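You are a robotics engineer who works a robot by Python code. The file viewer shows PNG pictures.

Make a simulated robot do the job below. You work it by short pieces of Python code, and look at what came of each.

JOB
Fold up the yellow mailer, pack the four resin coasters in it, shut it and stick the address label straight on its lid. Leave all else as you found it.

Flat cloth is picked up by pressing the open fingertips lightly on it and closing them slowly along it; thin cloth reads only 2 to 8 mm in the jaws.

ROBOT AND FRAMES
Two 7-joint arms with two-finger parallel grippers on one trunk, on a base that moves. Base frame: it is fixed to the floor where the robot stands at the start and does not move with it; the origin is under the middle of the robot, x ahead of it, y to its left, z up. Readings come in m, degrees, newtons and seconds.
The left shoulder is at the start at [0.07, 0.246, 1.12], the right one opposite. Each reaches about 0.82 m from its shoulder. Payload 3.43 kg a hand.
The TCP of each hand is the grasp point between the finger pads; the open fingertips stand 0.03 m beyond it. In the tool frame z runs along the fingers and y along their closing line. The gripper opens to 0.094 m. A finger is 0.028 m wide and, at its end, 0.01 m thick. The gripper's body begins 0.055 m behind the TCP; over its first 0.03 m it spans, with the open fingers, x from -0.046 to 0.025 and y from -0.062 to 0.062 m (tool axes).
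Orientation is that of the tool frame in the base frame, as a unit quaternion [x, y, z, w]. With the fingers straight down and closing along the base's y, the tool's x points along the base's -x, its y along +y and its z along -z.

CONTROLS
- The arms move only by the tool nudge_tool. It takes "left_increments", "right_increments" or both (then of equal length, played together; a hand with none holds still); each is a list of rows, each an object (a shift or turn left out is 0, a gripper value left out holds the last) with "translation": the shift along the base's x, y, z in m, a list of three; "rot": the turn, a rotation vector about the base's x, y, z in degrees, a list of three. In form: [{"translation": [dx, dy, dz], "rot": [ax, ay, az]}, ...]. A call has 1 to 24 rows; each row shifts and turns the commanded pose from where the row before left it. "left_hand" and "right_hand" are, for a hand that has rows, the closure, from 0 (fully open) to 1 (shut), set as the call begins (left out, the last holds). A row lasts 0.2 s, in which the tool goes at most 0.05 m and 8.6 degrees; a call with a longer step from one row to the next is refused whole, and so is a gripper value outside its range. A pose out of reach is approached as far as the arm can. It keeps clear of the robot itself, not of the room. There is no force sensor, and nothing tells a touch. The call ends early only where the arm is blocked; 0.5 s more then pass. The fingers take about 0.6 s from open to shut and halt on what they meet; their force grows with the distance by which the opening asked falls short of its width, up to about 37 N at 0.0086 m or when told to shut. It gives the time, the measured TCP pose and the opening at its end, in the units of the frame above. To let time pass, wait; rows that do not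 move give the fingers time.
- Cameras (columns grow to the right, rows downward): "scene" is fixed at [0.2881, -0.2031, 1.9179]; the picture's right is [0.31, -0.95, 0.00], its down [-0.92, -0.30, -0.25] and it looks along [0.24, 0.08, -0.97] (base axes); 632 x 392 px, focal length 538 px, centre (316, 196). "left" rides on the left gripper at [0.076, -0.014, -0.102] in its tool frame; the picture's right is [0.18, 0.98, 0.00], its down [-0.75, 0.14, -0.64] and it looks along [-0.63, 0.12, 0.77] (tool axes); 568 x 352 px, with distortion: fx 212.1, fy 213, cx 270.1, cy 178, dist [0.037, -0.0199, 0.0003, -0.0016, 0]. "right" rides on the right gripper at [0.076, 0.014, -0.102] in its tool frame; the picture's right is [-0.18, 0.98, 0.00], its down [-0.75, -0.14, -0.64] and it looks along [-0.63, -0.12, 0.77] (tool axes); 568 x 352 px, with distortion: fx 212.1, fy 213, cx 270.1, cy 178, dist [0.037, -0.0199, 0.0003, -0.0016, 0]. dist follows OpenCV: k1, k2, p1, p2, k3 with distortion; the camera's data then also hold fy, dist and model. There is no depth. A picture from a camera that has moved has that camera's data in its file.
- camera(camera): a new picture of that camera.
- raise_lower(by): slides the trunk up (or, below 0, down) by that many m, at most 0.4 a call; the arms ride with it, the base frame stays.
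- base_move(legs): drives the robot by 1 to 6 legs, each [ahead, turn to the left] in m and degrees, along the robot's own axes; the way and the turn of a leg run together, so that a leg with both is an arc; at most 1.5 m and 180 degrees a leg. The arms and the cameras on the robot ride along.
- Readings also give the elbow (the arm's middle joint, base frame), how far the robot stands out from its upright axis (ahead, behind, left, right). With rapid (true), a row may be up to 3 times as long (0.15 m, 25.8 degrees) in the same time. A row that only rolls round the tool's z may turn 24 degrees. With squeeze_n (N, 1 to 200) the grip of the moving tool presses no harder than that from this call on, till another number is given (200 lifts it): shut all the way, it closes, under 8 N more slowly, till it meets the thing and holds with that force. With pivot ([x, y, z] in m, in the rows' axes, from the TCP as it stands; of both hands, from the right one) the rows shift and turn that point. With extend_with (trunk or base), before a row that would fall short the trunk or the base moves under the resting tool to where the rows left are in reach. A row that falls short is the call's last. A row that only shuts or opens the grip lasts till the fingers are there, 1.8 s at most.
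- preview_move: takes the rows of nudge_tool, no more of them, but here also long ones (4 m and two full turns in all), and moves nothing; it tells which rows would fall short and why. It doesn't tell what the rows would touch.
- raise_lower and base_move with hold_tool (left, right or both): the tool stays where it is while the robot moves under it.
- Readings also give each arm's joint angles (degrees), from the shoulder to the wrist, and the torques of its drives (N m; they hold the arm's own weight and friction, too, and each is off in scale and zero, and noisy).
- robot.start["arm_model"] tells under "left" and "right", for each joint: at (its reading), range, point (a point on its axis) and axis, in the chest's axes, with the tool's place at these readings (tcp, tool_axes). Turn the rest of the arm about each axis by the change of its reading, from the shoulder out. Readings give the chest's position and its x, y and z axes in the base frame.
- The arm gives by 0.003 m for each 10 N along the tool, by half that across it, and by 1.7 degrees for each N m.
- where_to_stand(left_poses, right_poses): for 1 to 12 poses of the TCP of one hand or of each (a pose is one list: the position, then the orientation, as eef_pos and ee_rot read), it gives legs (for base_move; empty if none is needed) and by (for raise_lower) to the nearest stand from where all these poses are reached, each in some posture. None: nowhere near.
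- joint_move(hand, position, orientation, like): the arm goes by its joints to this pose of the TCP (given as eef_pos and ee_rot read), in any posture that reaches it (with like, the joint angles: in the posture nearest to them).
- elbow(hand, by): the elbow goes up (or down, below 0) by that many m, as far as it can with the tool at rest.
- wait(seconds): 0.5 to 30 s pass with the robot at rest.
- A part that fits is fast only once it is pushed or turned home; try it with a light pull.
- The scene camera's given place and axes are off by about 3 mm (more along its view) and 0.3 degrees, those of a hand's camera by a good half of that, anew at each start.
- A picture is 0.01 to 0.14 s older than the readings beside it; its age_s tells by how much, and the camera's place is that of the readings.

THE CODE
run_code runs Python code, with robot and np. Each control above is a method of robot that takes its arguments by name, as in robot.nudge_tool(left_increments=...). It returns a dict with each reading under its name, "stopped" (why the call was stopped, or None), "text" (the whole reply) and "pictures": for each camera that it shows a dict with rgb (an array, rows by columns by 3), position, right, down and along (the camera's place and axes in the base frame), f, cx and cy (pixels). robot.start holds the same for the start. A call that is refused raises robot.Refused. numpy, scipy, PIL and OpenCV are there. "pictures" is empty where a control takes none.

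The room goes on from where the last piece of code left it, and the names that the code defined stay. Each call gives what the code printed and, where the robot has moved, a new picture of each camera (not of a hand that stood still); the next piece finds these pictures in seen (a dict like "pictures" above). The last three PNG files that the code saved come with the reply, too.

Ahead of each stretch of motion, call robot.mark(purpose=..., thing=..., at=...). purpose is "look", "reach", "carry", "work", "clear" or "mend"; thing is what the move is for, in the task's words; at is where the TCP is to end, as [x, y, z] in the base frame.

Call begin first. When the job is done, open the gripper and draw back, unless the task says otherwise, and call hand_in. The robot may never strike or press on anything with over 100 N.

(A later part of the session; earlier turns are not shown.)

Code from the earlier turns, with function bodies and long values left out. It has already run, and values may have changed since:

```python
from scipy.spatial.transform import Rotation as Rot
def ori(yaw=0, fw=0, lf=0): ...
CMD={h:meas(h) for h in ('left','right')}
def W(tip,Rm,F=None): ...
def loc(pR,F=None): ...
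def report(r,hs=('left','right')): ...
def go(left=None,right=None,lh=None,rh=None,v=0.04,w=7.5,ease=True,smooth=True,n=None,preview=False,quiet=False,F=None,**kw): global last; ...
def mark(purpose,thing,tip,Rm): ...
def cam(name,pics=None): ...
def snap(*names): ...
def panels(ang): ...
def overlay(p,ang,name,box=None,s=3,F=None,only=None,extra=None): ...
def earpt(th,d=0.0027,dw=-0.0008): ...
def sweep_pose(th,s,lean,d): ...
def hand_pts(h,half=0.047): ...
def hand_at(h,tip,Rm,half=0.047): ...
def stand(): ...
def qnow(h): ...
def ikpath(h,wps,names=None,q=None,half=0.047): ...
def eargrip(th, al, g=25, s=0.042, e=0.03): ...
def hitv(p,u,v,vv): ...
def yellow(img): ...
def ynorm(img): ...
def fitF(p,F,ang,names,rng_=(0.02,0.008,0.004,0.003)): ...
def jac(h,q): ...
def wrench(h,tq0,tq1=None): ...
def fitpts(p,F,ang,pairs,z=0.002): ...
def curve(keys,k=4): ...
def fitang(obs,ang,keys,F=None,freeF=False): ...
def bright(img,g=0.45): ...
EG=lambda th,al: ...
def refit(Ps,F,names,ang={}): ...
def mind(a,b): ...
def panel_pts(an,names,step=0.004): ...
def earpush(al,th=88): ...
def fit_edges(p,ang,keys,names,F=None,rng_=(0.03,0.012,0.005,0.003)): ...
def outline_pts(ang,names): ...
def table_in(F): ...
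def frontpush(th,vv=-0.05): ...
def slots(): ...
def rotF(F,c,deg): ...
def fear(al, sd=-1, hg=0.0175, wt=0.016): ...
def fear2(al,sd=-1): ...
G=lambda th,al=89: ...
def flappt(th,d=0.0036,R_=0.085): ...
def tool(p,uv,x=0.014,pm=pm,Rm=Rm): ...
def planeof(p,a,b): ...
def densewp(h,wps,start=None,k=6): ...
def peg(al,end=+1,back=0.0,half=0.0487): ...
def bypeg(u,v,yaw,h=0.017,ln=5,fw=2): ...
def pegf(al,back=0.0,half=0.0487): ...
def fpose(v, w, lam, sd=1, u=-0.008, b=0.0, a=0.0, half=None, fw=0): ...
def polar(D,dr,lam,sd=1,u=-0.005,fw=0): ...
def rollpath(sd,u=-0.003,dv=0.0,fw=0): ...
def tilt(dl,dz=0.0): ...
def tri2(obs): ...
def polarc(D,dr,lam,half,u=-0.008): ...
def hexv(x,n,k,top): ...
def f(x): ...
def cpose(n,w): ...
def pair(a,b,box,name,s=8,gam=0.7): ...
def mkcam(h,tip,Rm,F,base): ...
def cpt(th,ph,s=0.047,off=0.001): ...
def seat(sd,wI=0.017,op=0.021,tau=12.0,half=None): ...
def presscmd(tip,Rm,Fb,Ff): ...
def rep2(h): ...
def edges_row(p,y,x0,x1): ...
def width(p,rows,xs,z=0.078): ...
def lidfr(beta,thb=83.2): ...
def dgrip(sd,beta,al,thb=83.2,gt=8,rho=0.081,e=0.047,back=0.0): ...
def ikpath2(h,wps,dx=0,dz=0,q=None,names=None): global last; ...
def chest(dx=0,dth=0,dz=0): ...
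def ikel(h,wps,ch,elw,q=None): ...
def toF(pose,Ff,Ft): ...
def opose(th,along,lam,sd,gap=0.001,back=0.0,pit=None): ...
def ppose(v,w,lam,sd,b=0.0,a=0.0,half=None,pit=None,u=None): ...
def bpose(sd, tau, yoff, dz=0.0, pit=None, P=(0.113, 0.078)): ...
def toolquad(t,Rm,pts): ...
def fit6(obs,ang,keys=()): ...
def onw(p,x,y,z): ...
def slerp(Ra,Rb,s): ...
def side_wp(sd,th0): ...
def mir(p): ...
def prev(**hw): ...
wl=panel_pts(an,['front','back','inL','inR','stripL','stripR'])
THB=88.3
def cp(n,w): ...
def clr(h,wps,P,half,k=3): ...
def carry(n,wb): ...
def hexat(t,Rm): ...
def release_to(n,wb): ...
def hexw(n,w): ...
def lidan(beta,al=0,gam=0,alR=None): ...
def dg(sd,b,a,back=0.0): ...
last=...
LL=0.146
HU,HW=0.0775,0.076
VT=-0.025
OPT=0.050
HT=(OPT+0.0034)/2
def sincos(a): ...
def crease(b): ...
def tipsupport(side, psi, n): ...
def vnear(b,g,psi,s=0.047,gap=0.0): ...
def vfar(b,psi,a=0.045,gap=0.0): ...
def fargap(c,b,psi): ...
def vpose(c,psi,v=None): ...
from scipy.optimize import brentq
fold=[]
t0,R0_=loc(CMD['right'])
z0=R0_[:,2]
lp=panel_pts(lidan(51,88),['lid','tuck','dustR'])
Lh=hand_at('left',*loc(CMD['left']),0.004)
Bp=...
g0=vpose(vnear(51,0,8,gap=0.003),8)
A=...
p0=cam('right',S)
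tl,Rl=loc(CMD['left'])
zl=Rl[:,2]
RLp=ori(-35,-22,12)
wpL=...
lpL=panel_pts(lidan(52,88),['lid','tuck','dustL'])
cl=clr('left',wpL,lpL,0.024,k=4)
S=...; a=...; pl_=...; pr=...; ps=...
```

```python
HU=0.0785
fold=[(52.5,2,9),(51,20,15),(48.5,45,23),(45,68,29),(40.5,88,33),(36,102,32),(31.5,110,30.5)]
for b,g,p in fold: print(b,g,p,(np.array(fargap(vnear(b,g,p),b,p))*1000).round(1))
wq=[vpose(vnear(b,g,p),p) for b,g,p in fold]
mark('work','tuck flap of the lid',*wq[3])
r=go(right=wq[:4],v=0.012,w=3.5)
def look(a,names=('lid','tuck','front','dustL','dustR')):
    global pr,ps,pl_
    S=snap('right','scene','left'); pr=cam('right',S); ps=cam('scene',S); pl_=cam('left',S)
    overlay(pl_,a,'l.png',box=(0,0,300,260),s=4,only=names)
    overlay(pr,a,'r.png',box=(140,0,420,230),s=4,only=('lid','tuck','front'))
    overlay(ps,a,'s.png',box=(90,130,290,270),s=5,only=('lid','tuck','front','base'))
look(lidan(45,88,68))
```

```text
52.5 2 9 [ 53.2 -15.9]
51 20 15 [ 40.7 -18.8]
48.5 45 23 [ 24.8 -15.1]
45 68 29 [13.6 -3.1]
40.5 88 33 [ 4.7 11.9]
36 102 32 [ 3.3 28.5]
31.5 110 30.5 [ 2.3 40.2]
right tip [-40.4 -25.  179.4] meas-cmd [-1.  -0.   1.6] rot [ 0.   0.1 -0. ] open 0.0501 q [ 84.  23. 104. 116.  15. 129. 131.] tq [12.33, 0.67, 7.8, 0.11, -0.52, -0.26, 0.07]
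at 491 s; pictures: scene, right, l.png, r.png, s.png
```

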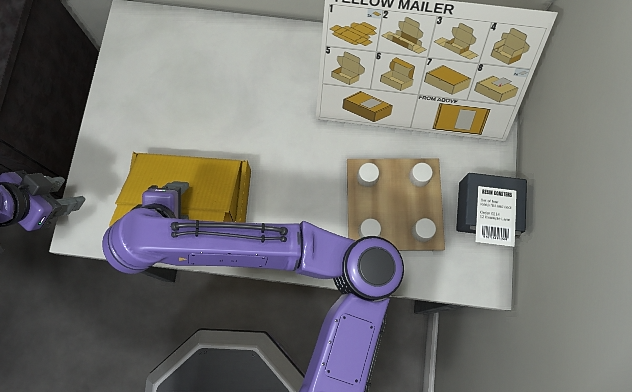

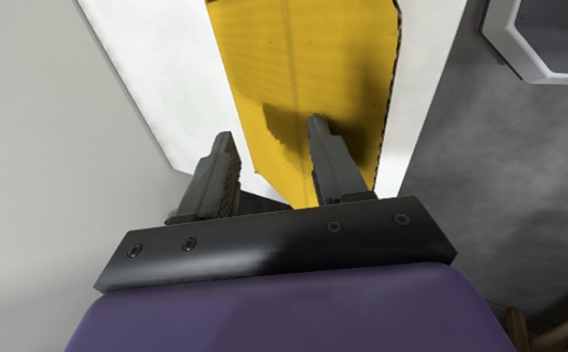

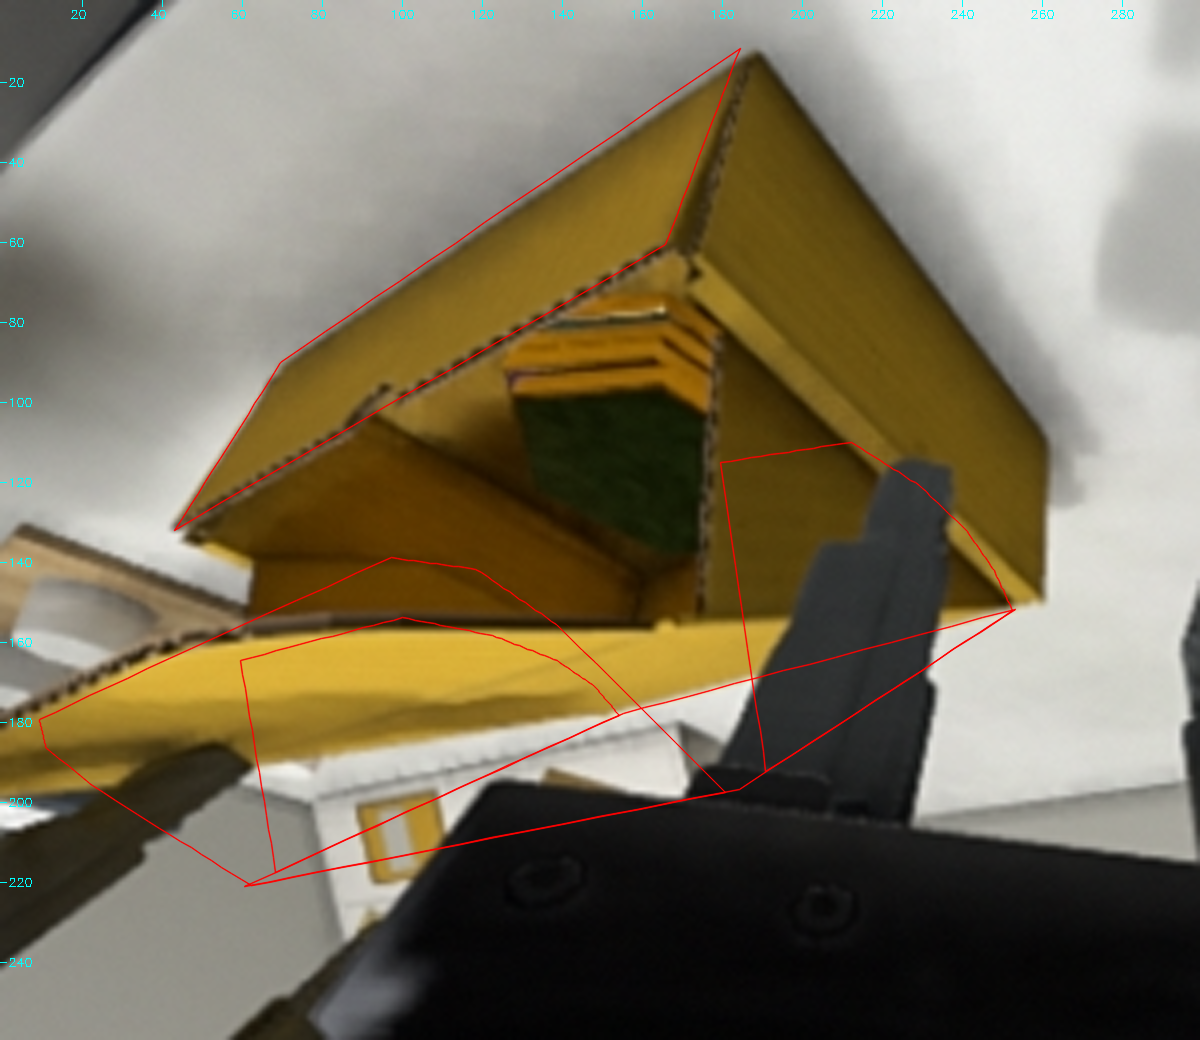

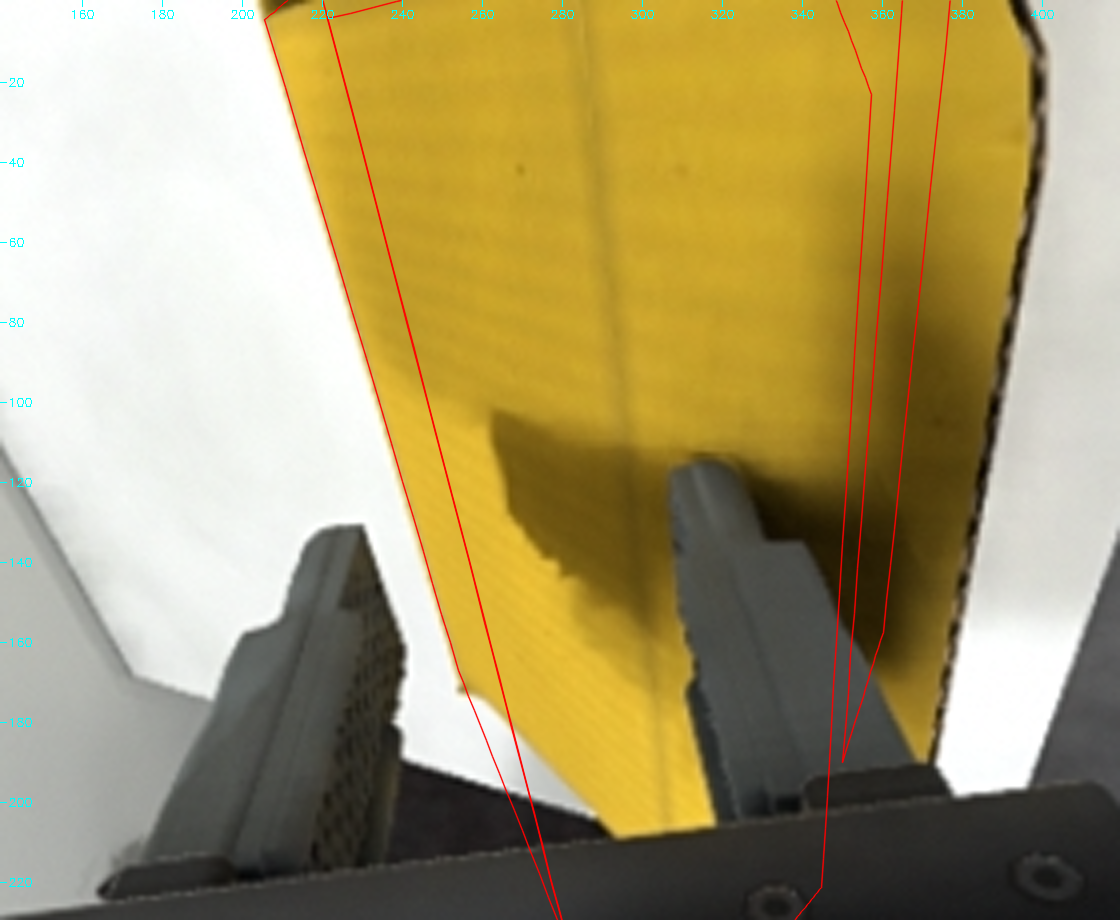

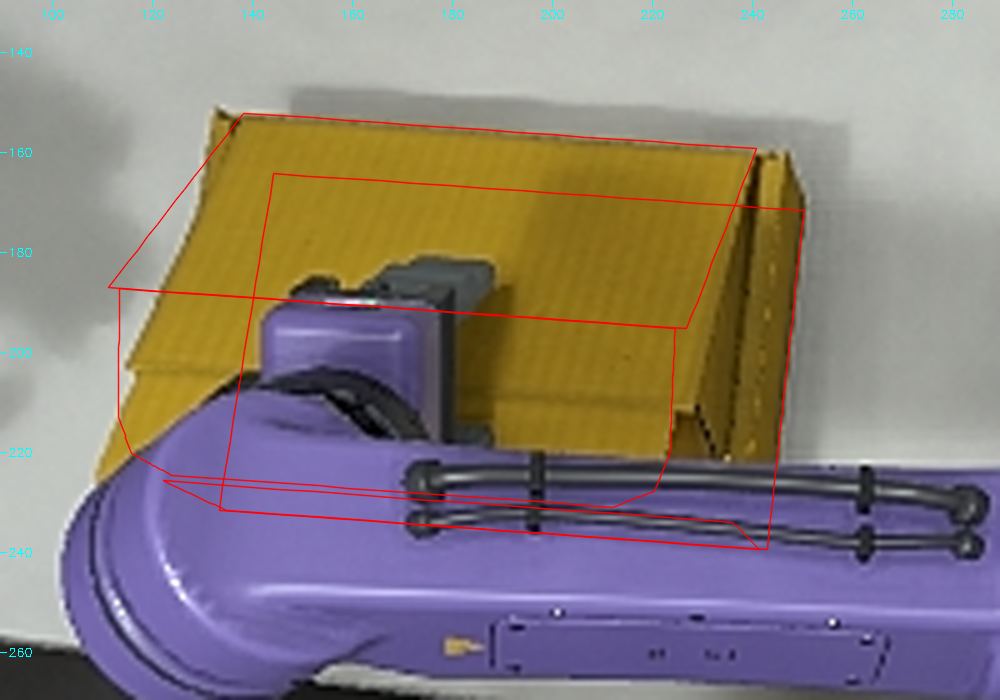

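```python
a=lidan(30,88,8)
obs=[(ps,'lid',2,(114.7,203.0)),(ps,'lid',1,(228.5,211.0)),(pl_,'lid',2,(166,155.5)),(pr,'tuck',3,(399.5,12.0)),(pl_,'tuck',4,(36,161.5)),
     (pl_,'sideL',0,(187.5,12.0)),(pl_,'sideL',3,(261,110)),(pl_,'sideL',2,(259.5,149.5)),(pl_,'sideL',1,(172.5,62)),(ps,'sideL',2,(132.7,151.5)),(ps,'sideR',2,(246.3,160.0))]
a2,B2=fitang(obs,a,['lid','tuck'],freeF=True)
print('beta',180-THB-a2['lid'])
overlay(pl_,a2,'l.png',box=(0,0,300,260),s=4,F=B2,only=('lid','tuck','front','dustL','dustR','sideL'))
overlay(pr,a2,'r.png',box=(140,0,420,230),s=4,F=B2,only=('lid','tuck'))
overlay(ps,a2,'s.png',box=(90,130,290,270),s=5,F=B2,only=('lid','tuck','front','stripL','stripR','dustR'))
```

```text
{'lid': 61.4, 'tuck': 4.4} res [ 2.3  0.2  1.6 -0.3  0.3 -0.3 -1.1  3.1  1.6 -2.4 -3.4 -0.  -1.9 -0.9 -2.3  0.8 -4.5  2.2  1.6  1.2  1.2  0. ] (array([ 0.0008, -0.0035,  0.    ]), np.float64(14.054923925262532))
beta 30.318797981786254
at 491 s; pictures: l.png, r.png, s.png
```

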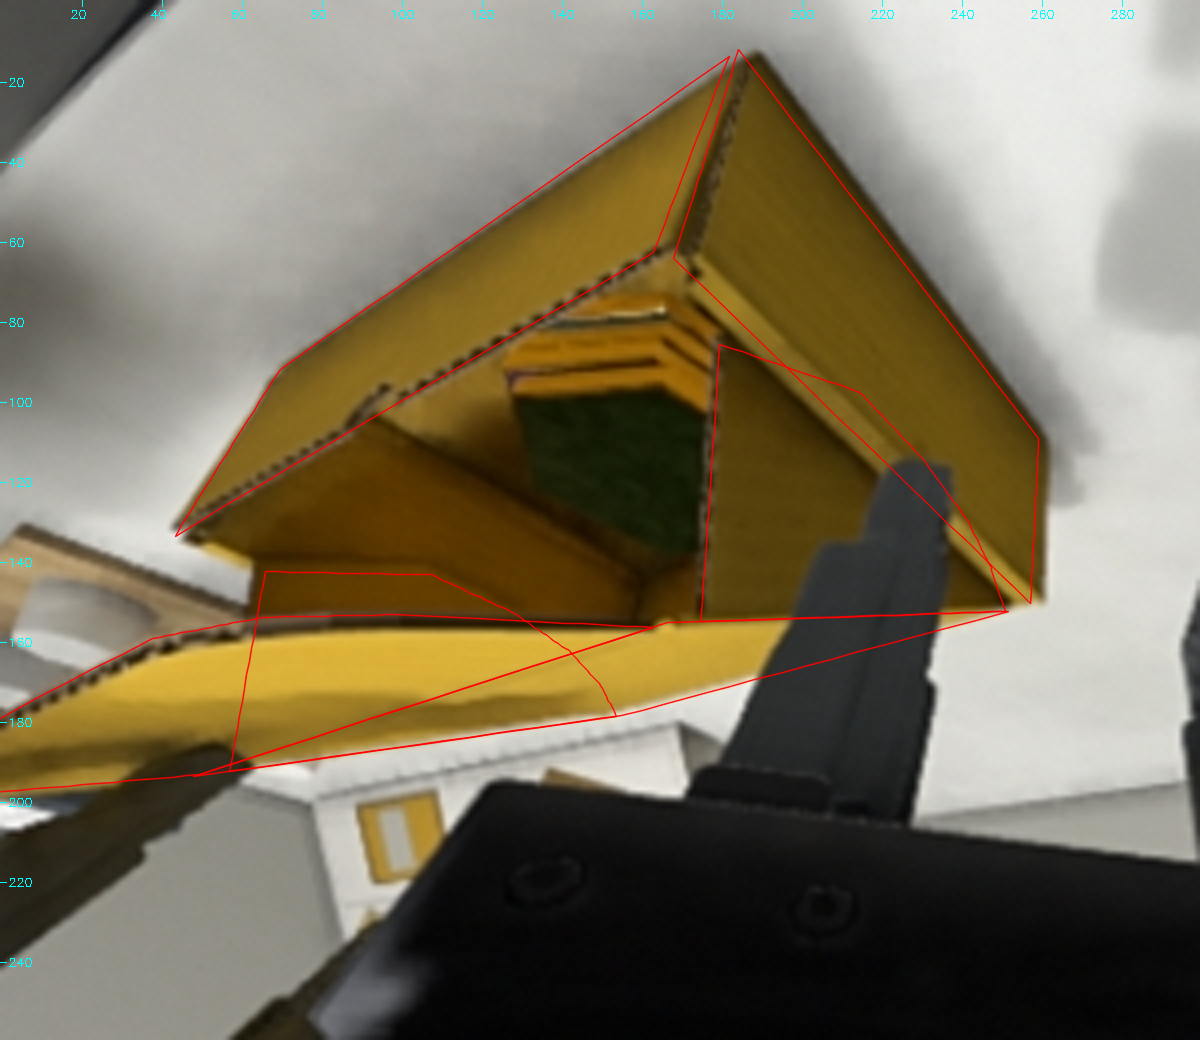

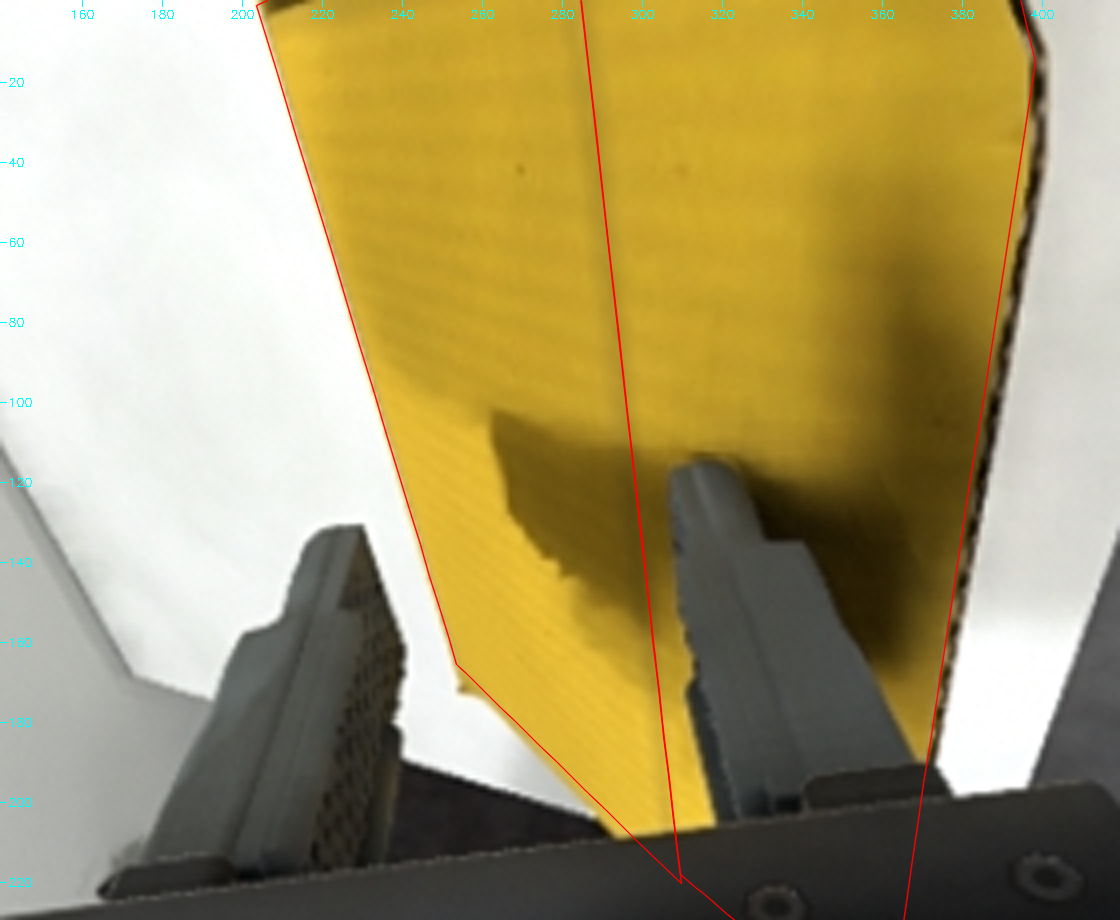

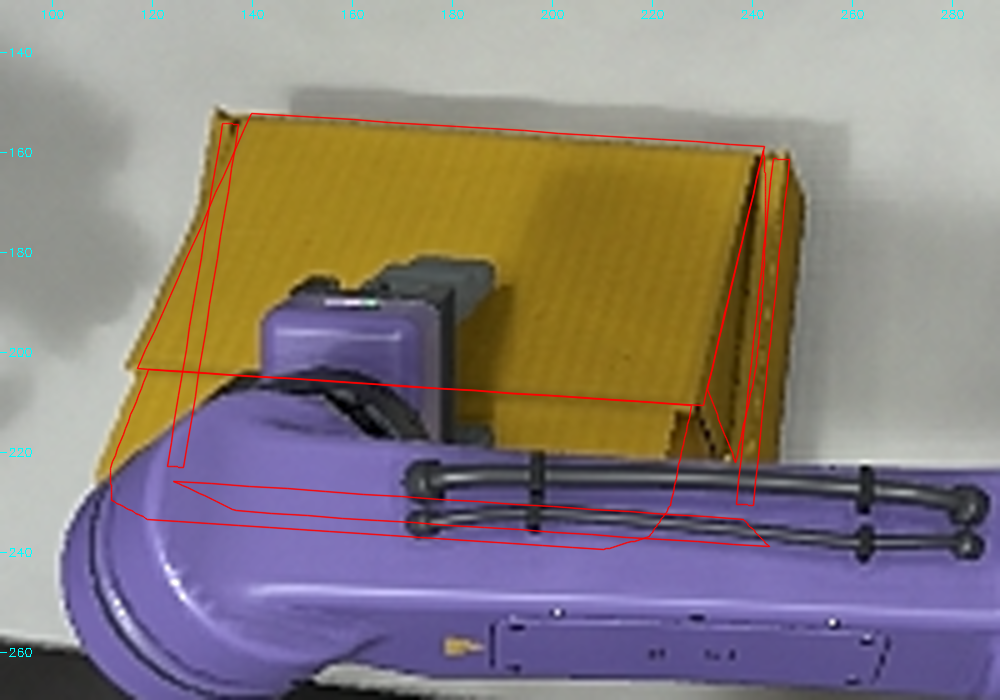

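```python
HU=0.078; BE=30.3
def tpinch(b,g,sg,v=0.084,s=0.038):
    si,co=sincos(b-g); t=np.array([-co,0,si]); C=crease(b); z=np.array([0,-1.,0]); x=sg*t
    return np.array([C[0],v,C[1]])+s*t,np.array([x,np.cross(z,x),z]).T
tl,Rl=loc(CMD['left'])
Rh=hand_at('right',*loc(CMD['right']),HT)
for sg in (1,-1):
    pre=tpinch(BE,4,sg,v=0.135)
    print('sg',sg,'turn',np.degrees(np.linalg.norm(Rot.from_matrix(pre[1]@Rl.T).as_rotvec())).round())
    wq=[((tl+pre[0])/2,slerp(Rl,pre[1],0.5)),pre]+[tpinch(BE,g,sg) for g in (4,25,50,75,94)]
    ikpath('left',wq,half=0.004); prev(left=wq)
    print('right hand',min(mind(Rh,hand_at('left',t,Rm,0.02)) for t,Rm in wq),'walls',[round(float(mind(wl,hand_at('left',t,Rm,0.004))),3) for t,Rm in wq])
```

```text
sg 1 turn 109.0
0 [125.  69.  47. 110. -15. -67.  22.] err 0.0 elbow [-0.34  0.49  0.37] wrist [-0.055  0.327  0.304] low [-0.07   0.173  0.146]
1 [103.  72.  50. 107.  32. -72.  14.] err 0.0 elbow [-0.35  0.49  0.32] wrist [-0.082  0.355  0.166] low [-0.068  0.25   0.091]
2 [100.  67.  52. 111.  33. -62.   8.] err 0.0 elbow [-0.32  0.48  0.32] wrist [-0.082  0.304  0.166] low [-0.068  0.199  0.091]
3 [ 96.  67.  56. 110.  32. -62. -14.] err 0.0 elbow [-0.32  0.48  0.31] wrist [-0.086  0.304  0.153] low [-0.046  0.199  0.087]
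4 [ 90.  67.  60. 108.  30. -63. -39.] err 0.0 elbow [-0.32  0.48  0.3 ] wrist [-0.084  0.304  0.137] low [-0.086  0.199  0.07 ]
5 [ 84.  65.  64. 105.  29. -64. -64.] err 0.0 elbow [-0.31  0.47  0.29] wrist [-0.075  0.304  0.123] low [-0.139  0.239  0.054]
6 [ 81.  63.  68. 102.  28. -65. -82.] err 0.0 elbow [-0.3   0.47  0.28] wrist [-0.065  0.304  0.116] low [-0.103  0.239  0.03 ]
every row is in reach
right hand 0.07793325661634178 walls [0.09, 0.074, 0.055, 0.053, 0.038, 0.021, 0.017]
sg -1 turn 118.0
0 [160. 109.  13. 134. -67. -44. -52.] err 0.0 elbow [-0.46  0.5   0.22] wrist [-0.171  0.325  0.255] low [-0.128  0.297  0.123]
1 [ 170.  126.   -0.  117.  -19.  -74. -126.] err 0.381 elbow [-0.46  0.45  0.14] wrist [-0.082  0.355  0.166] low [-0.012  0.29   0.096]
2 [ 170.  143.   -0.  122.  -37.  -75. -116.] err 0.485 elbow [-0.46  0.39  0.08] wrist [-0.082  0.304  0.166] low [-0.012  0.239  0.096]
3 [ 170.  146.   -0.  121.  -38.  -79. -136.] err 0.438 elbow [-0.47  0.38  0.08] wrist [-0.086  0.304  0.153] low [-0.067  0.199  0.089]
4 [ 170.  147.   -1.  118.  -38.  -80. -163.] err 0.431 elbow [-0.47  0.38  0.07] wrist [-0.084  0.304  0.137] low [-0.106  0.199  0.063]
5 [ 170.  147.    2.  122.  -45.  -83. -172.] err 0.644 elbow [-0.47  0.38  0.07] wrist [-0.075  0.304  0.123] low [-0.064  0.199  0.047]
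6 [ 170.  147.    4.  128.  -54.  -83. -172.] err 1.072 elbow [-0.47  0.38  0.07] wrist [-0.065  0.304  0.116] low [-0.03   0.199  0.047]
left hand would fall short: row 5, 6, 7 (row 5: joint 3, 7 at its end (1 is at the shoulder); short by 0.007 m and 9.0 degrees; another posture of the arm reaches the last pose; with extend_with the robot looks for a place from which the rows are in reach)
right hand 0.07793325661634178 walls [0.082, 0.074, 0.06, 0.053, 0.038, 0.021, 0.017]
at 491 s; pictures: scene
```

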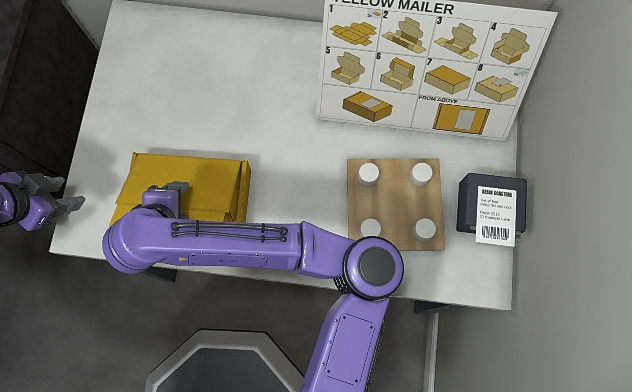

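```python
pre=tpinch(BE,4,1,v=0.135); gp=tpinch(BE,4,1)
wq=[((tl+pre[0])/2+[0,0.005,0],slerp(Rl,pre[1],0.55)),pre,gp]
lpL=panel_pts(lidan(BE,88,4),['lid','tuck','dustL'])
print(clr('left',wq,lpL,0.022,k=5))
mark('reach','tuck flap of the lid',*gp)
r=go(left=wq,v=0.025)
S=snap('right','scene','left'); pr=cam('right',S); ps=cam('scene',S); pl_=cam('left',S)
a=lidan(BE,88,4)
overlay(pl_,a,'l.png',s=2,only=('lid','tuck','front','dustL','sideL'))
overlay(ps,a,'s.png',box=(40,130,290,290),s=4,only=('lid','tuck','front','base'))
```

```text
[0.049, 0.049, 0.05, 0.052, 0.052, 0.05, 0.048, 0.046, 0.043, 0.04, 0.032, 0.025, 0.022, 0.021, 0.022]
left tip [-83.1  83.3 169.6] meas-cmd [-1.  -0.7  3.1] rot [-0.  -0.1 -0.2] open 0.0434 q [103.  66.  49. 111.  35. -63.   7.] tq [11.27, -1.59, 8.63, 1.03, 0.5, -0.43, -0.1]
at 495 s; pictures: scene, left, l.png, s.png
```

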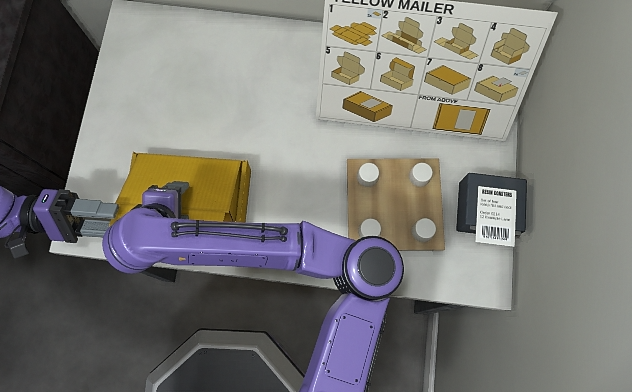

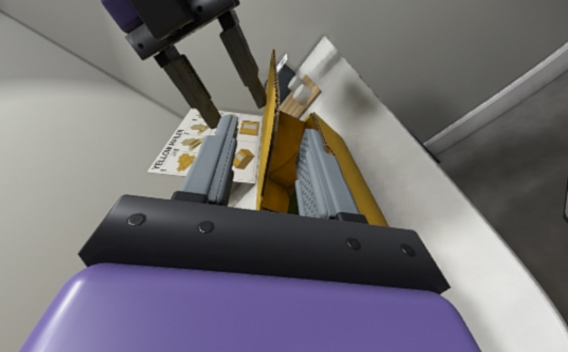

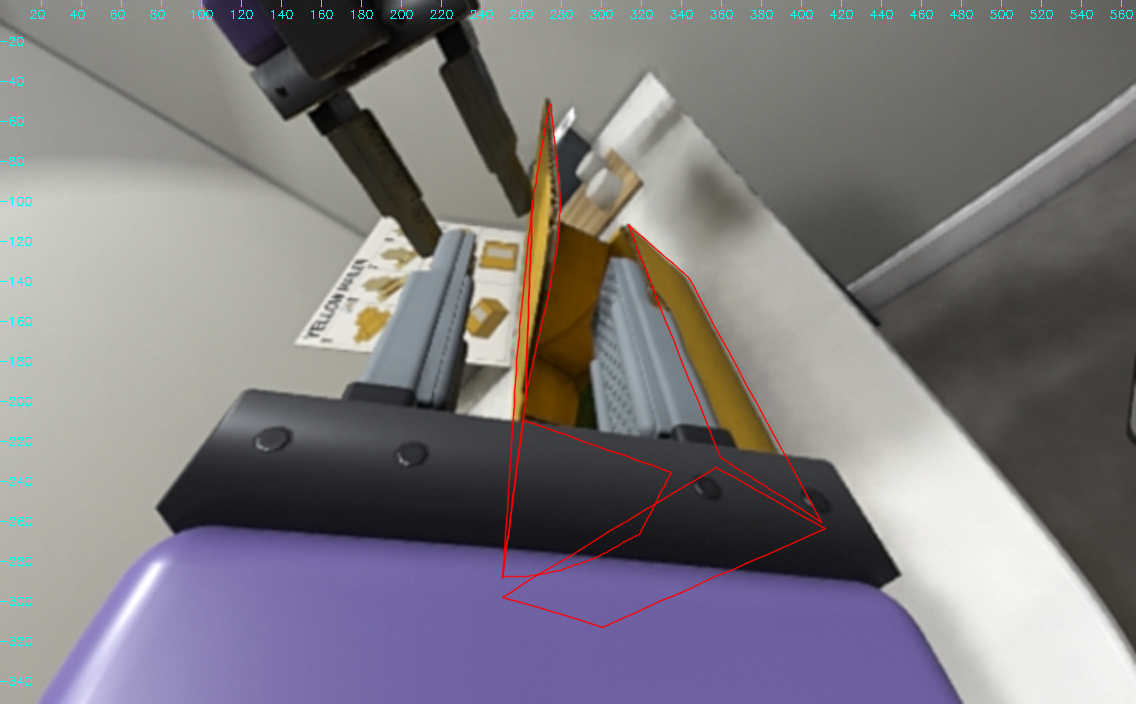

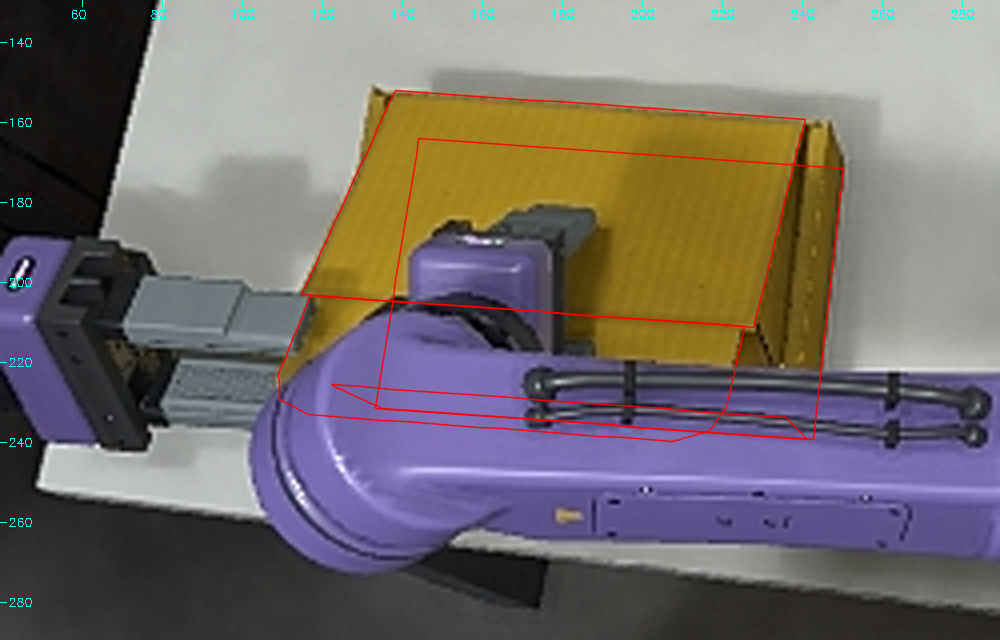

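```python
OPT=0.067; HT=(OPT+0.0017)/2
tr,Rr_=loc(CMD['right'])
c0=vnear(BE,4,28,s=0.026,gap=0.008); print(c0,tr)
mark('work','tuck flap of the lid',*gp)
r=go(left=[gp],right=[vpose(c0,28)],n=3,lh=1.0,rh=1-OPT/0.094,squeeze_n=30)
S=snap('right','scene','left'); pr=cam('right',S); ps=cam('scene',S); pl_=cam('left',S)
overlay(pl_,a,'l.png',box=(160,0,420,230),s=4,only=('lid','tuck','front','dustL'))
overlay(pr,a,'r.png',box=(140,0,420,230),s=4,only=('lid','tuck'))
psiV=brentq(lambda p:fargap(vnear(BE,94,p,gap=0.002),BE,p)[0]-0.002,-20,60); print(psiV,fargap(vnear(BE,94,psiV,gap=0.002),BE,psiV))
```

```text
[-0.0281  0.1882] [-0.0394 -0.025   0.1778]
left tip [-82.9  83.6 169.9] meas-cmd [-0.7 -0.4  3.4] rot [-0.2 -0.1 -0.2] open 0.0043 q [103.  66.  49. 111.  35. -63.   7.] tq [10.02, -2.45, 8.56, 0.35, 0.51, -0.54, -0.01]
right tip [-30.  -24.2 190. ] meas-cmd [-1.9  0.8  1.8] rot [0. 0. 0.] open 0.0668 q [ 86.  23. 105. 113.  16. 129. 128.] tq [14.17, 0.08, 9.07, 0.35, -0.56, -0.3, 0.05]
15.841387903561209 (np.float64(0.002000000000000244), np.float64(0.0484690947514979))
at 496 s; pictures: scene, right, left, l.png, r.png
```

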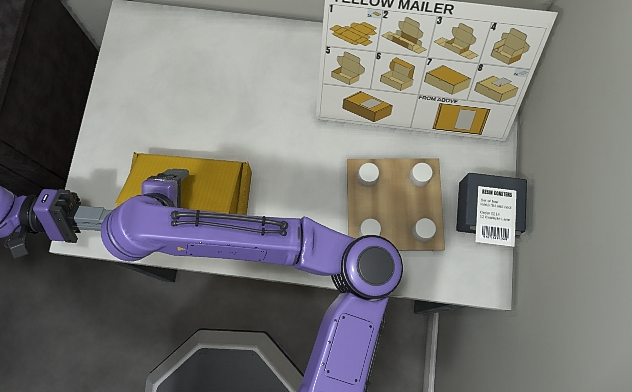

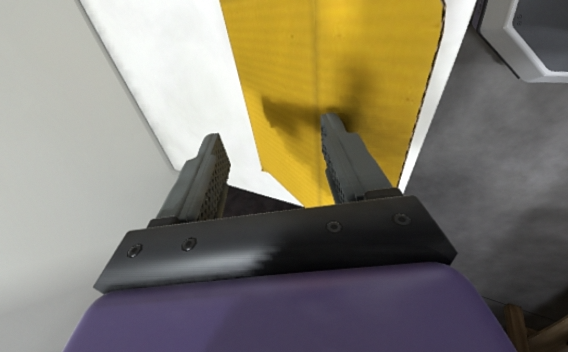

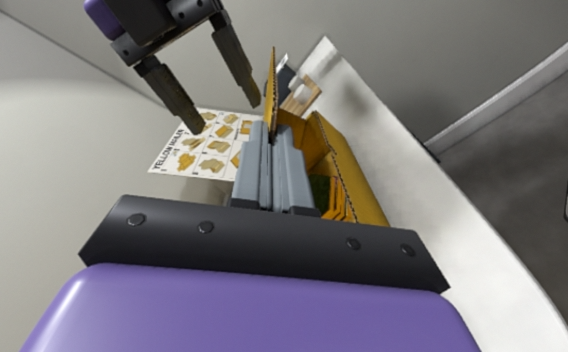

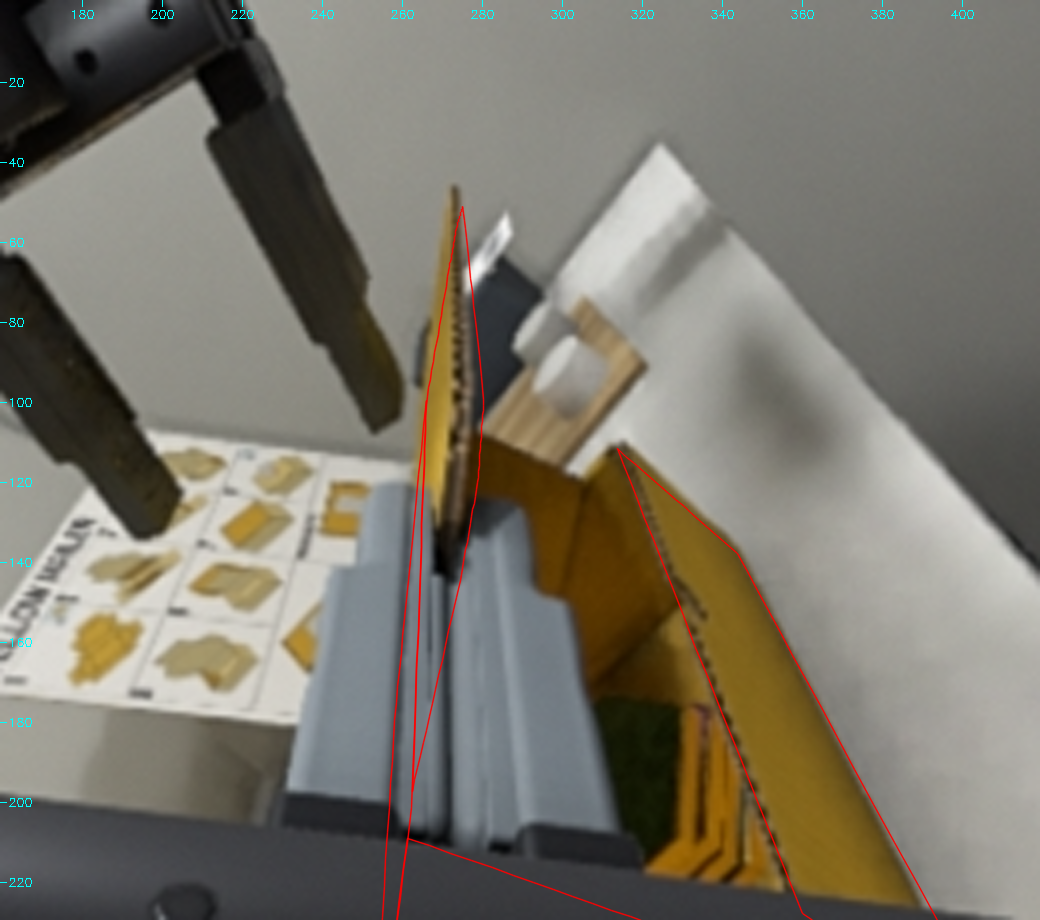

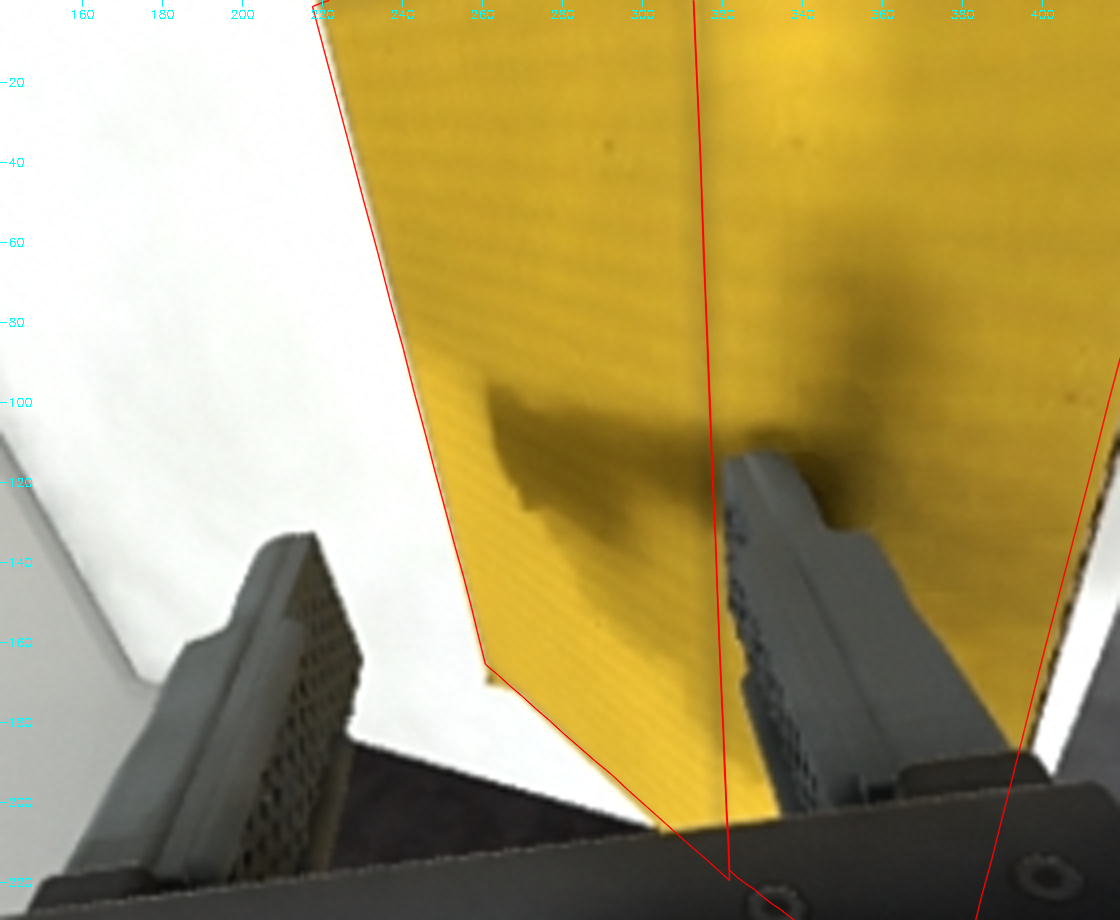

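```python
def gosync(paths,**kw):
    global last
    rows={}; ends={}
    for h,wps in paths.items():
        cur=CMD[h]; rr=[]
        for t,Rm in wps:
            p,Rw=W(t,Rm); rr.append({'translation':[float(x) for x in p-cur[0]],'rot':[float(x) for x in np.degrees(Rot.from_matrix(Rw@cur[1].T).as_rotvec())]}); cur=(p,Rw)
        rows[h+'_increments']=rr; ends[h]=cur
    print('max step',max(np.linalg.norm(x['rot']) for rr in rows.values() for x in rr),max(np.linalg.norm(x['translation']) for rr in rows.values() for x in rr))
    r=robot.nudge_tool(**rows,**kw); last=r
    for h in paths: CMD[h]=ends[h]
    report(r,list(paths)); return r
BF=38.0; GF=94.0; DEL=11.0
psiV=brentq(lambda p:fargap(vnear(BF,GF,p,gap=0.003),BF,p)[0]-0.003,-20,60); print(psiV)
N=22; tt=np.linspace(0,1,N+1)[1:]; ee=0.5*(tt*tt*(3-2*tt))+0.5*tt
Ls=[];Rs=[];chk=[]
for e in ee:
    gh=4+(GF+DEL-4)*e; g=max(4,gh-DEL) if gh>4+DEL*1.6 else 4+(gh-4)*0.375
    b=BE+(BF-BE)*e; f=(g-4)/(GF-4)
    Ls.append((tpinch(b,g,1)[0],tpinch(b,gh,1)[1]))
    p=28+(psiV-28)*f**1.5; c=vnear(b,g,p,s=0.026+0.021*min(1,f*1.3),gap=0.009-0.006*f**2); Rs.append(vpose(c,p)); chk.append(round(fargap(c,b,p)[0]*1000,1))
print(chk)
print(min(mind(hand_at('left',*l,0.004),hand_at('right',*q,HT)) for l,q in zip(Ls,Rs)), hand_at('left',*Ls[-1],0.004)[:,2].min())
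prev(left=Ls,right=Rs)
if min(chk)>2:
    mark('work','tuck flap of the lid',*Ls[-1])
    r=gosync({'left':Ls,'right':Rs})
    S=snap('right','scene','left'); pr=cam('right',S); ps=cam('scene',S); pl_=cam('left',S)
    a=lidan(BF,88,GF)
    overlay(pl_,a,'l.png',box=(120,0,420,230),s=4,only=('lid','tuck','front','dustL'))
    overlay(pr,a,'r.png',box=(140,0,420,230),s=4,only=('lid','tuck','front'))
    overlay(ps,a,'s.png',box=(40,130,290,290),s=4,only=('lid','tuck','front','base'))
```

```text
9.389387469070792
[np.float64(72.8), np.float64(72.3), np.float64(71.8), np.float64(71.0), np.float64(70.0), np.float64(66.8), np.float64(63.0), np.float64(58.7), np.float64(53.8), np.float64(48.6), np.float64(43.0), np.float64(37.3), np.float64(31.6), np.float64(22.6), np.float64(17.7), np.float64(13.1), np.float64(9.8), np.float64(7.6), np.float64(5.9), np.float64(4.6), np.float64(3.6), np.float64(3.0)]
0.08737341364811152 0.04629276690196801
every row is in reach
max step 5.292374154770848 0.007000290348971506
left tip [-58.7  84.7 135.7] meas-cmd [-0.4  0.7  1.3] rot [0.2 1.  0. ] open 0.002 q [ 86.  64.  65. 103.  30. -64. -82.] tq [13.16, 0.7, 9.98, 1.6, 0.73, -0.48, -0.4]
right tip [-32.9 -25.  136.7] meas-cmd [-0.6  0.   2.3] rot [ 0.   0.2 -0. ] open 0.0669 q [ 79.  21. 107. 101.  27. 129. 122.] tq [14.89, -0.94, 8.44, 0.95, -0.07, 0.02, 0.02]
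at 501 s; pictures: scene, right, left, l.png, r.png, s.png
```

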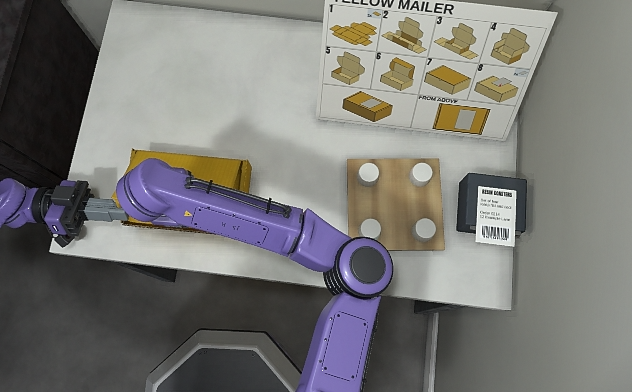

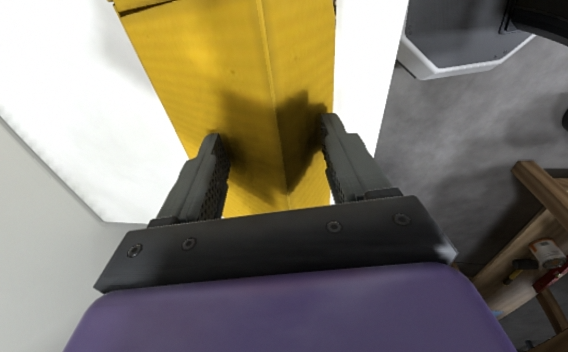

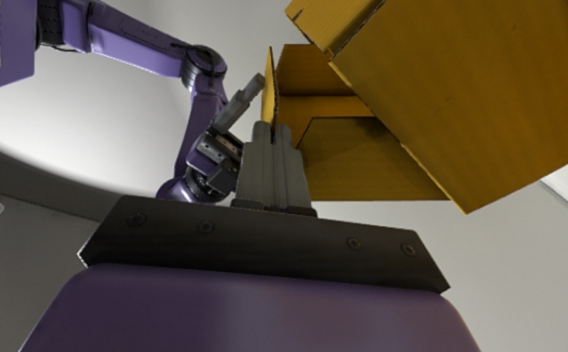

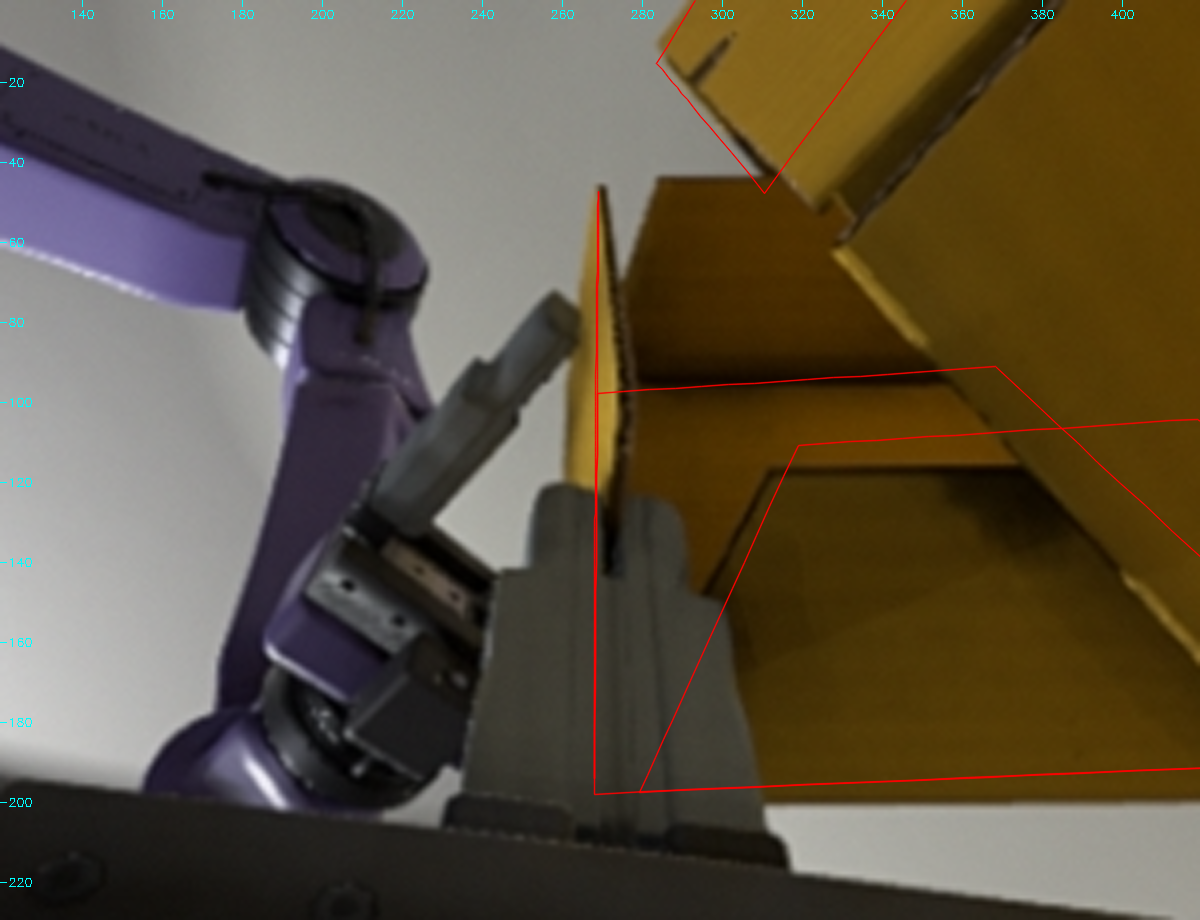

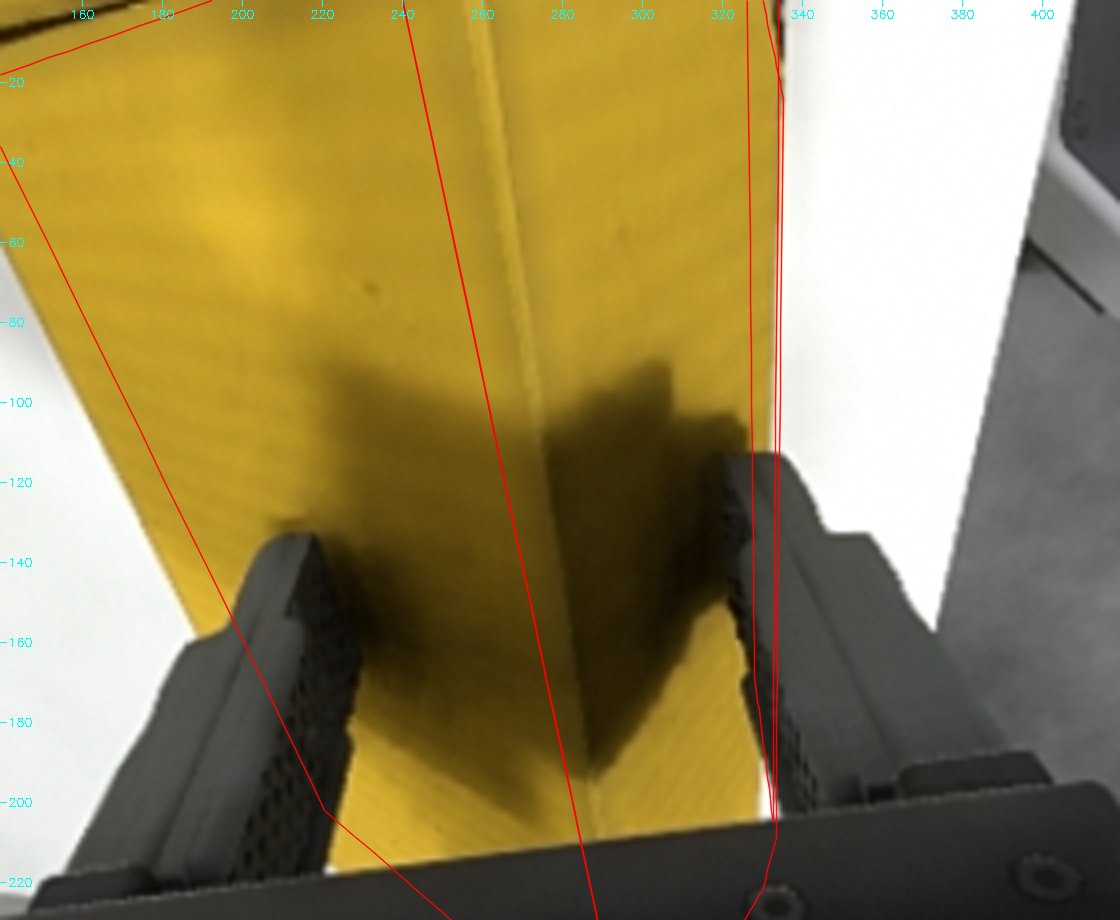

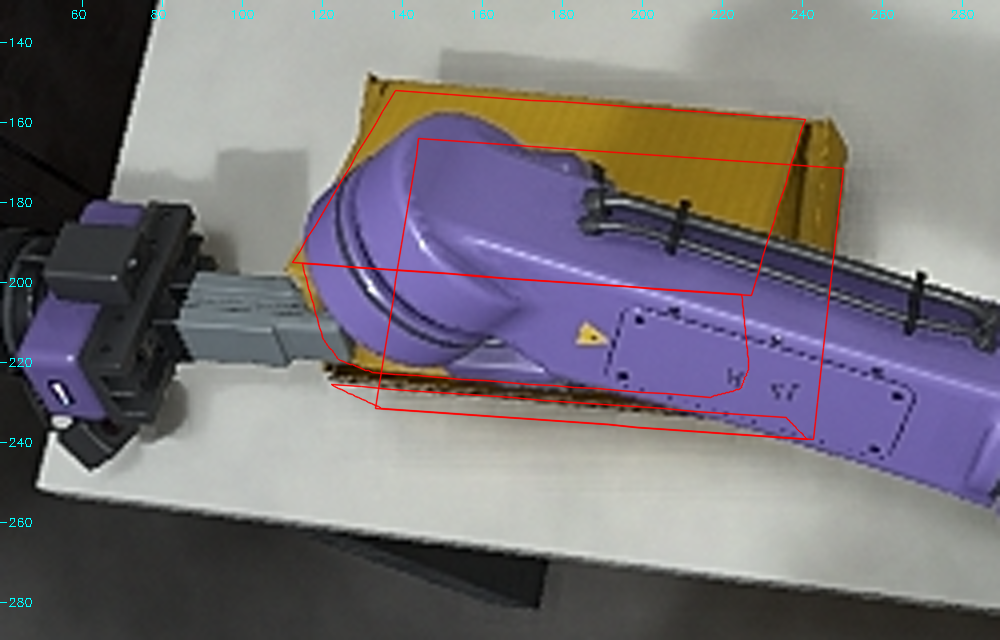

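```python
obs=[(pl_,'dustR',5,(283.7,43.5)),(pl_,'dustL',5,(312,116.5)),(pl_,'tuck',3,(269.5,45.5)),(pl_,'front',2,(323,52)),(pl_,'sideL',1,(328,63)),(pl_,'sideL',2,(467,212)),(pl_,'front',1,(285,11)),
     (ps,'sideL',2,(132.5,148.5)),(ps,'sideR',2,(246.5,159.5)),(ps,'lid',2,(111,196.5))]
a3,Rr,t=fit6(obs,lidan(BF,88,GF),('lid','tuck'))
print('beta',180-THB-a3['lid'])
ex3={k+'_':(Rr@P.T).T+t for k,P in panels(a3).items() if k in('lid','tuck','front','dustL','dustR','sideL','sideR')}
for k in ('tuck_','front_'): print(k,(ex3[k]*1000).round(1).tolist())
overlay(pl_,a3,'l.png',s=2,only=list(ex3),extra=ex3)
overlay(pr,a3,'r.png',box=(100,0,420,230),s=3,only=list(ex3),extra=ex3)
overlay(ps,a3,'s.png',box=(90,130,290,270),s=5,only=list(ex3),extra=ex3)
```

```text
[ 7.4  1.8  4.9  0.5 -5.4 -1.7 52.2 97.6] res [ 2.9  0.3  5.6  4.3 -0.1  0.8 -1.4 -0.1 -1.9 -2.9 -2.3 -1.1 -0.9 -0.4 -1.1  0.6 -0.9  1.1 -0.3 -0.5]
beta 39.470382137529825
tuck_ [[-47.0, -99.4, 168.5], [-67.7, -98.4, 126.8], [-73.8, -93.1, 114.4], [-76.5, -77.9, 108.3], [-71.8, 84.0, 109.9], [-68.3, 98.9, 116.3], [-61.9, 103.6, 128.9], [-41.2, 102.5, 170.5]]
front_ [[-70.1, -108.7, -2.3], [-79.8, -109.2, 72.1], [-73.3, 116.1, 74.4], [-63.7, 116.6, 0.0]]
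at 501 s; pictures: l.png, r.png, s.png
```

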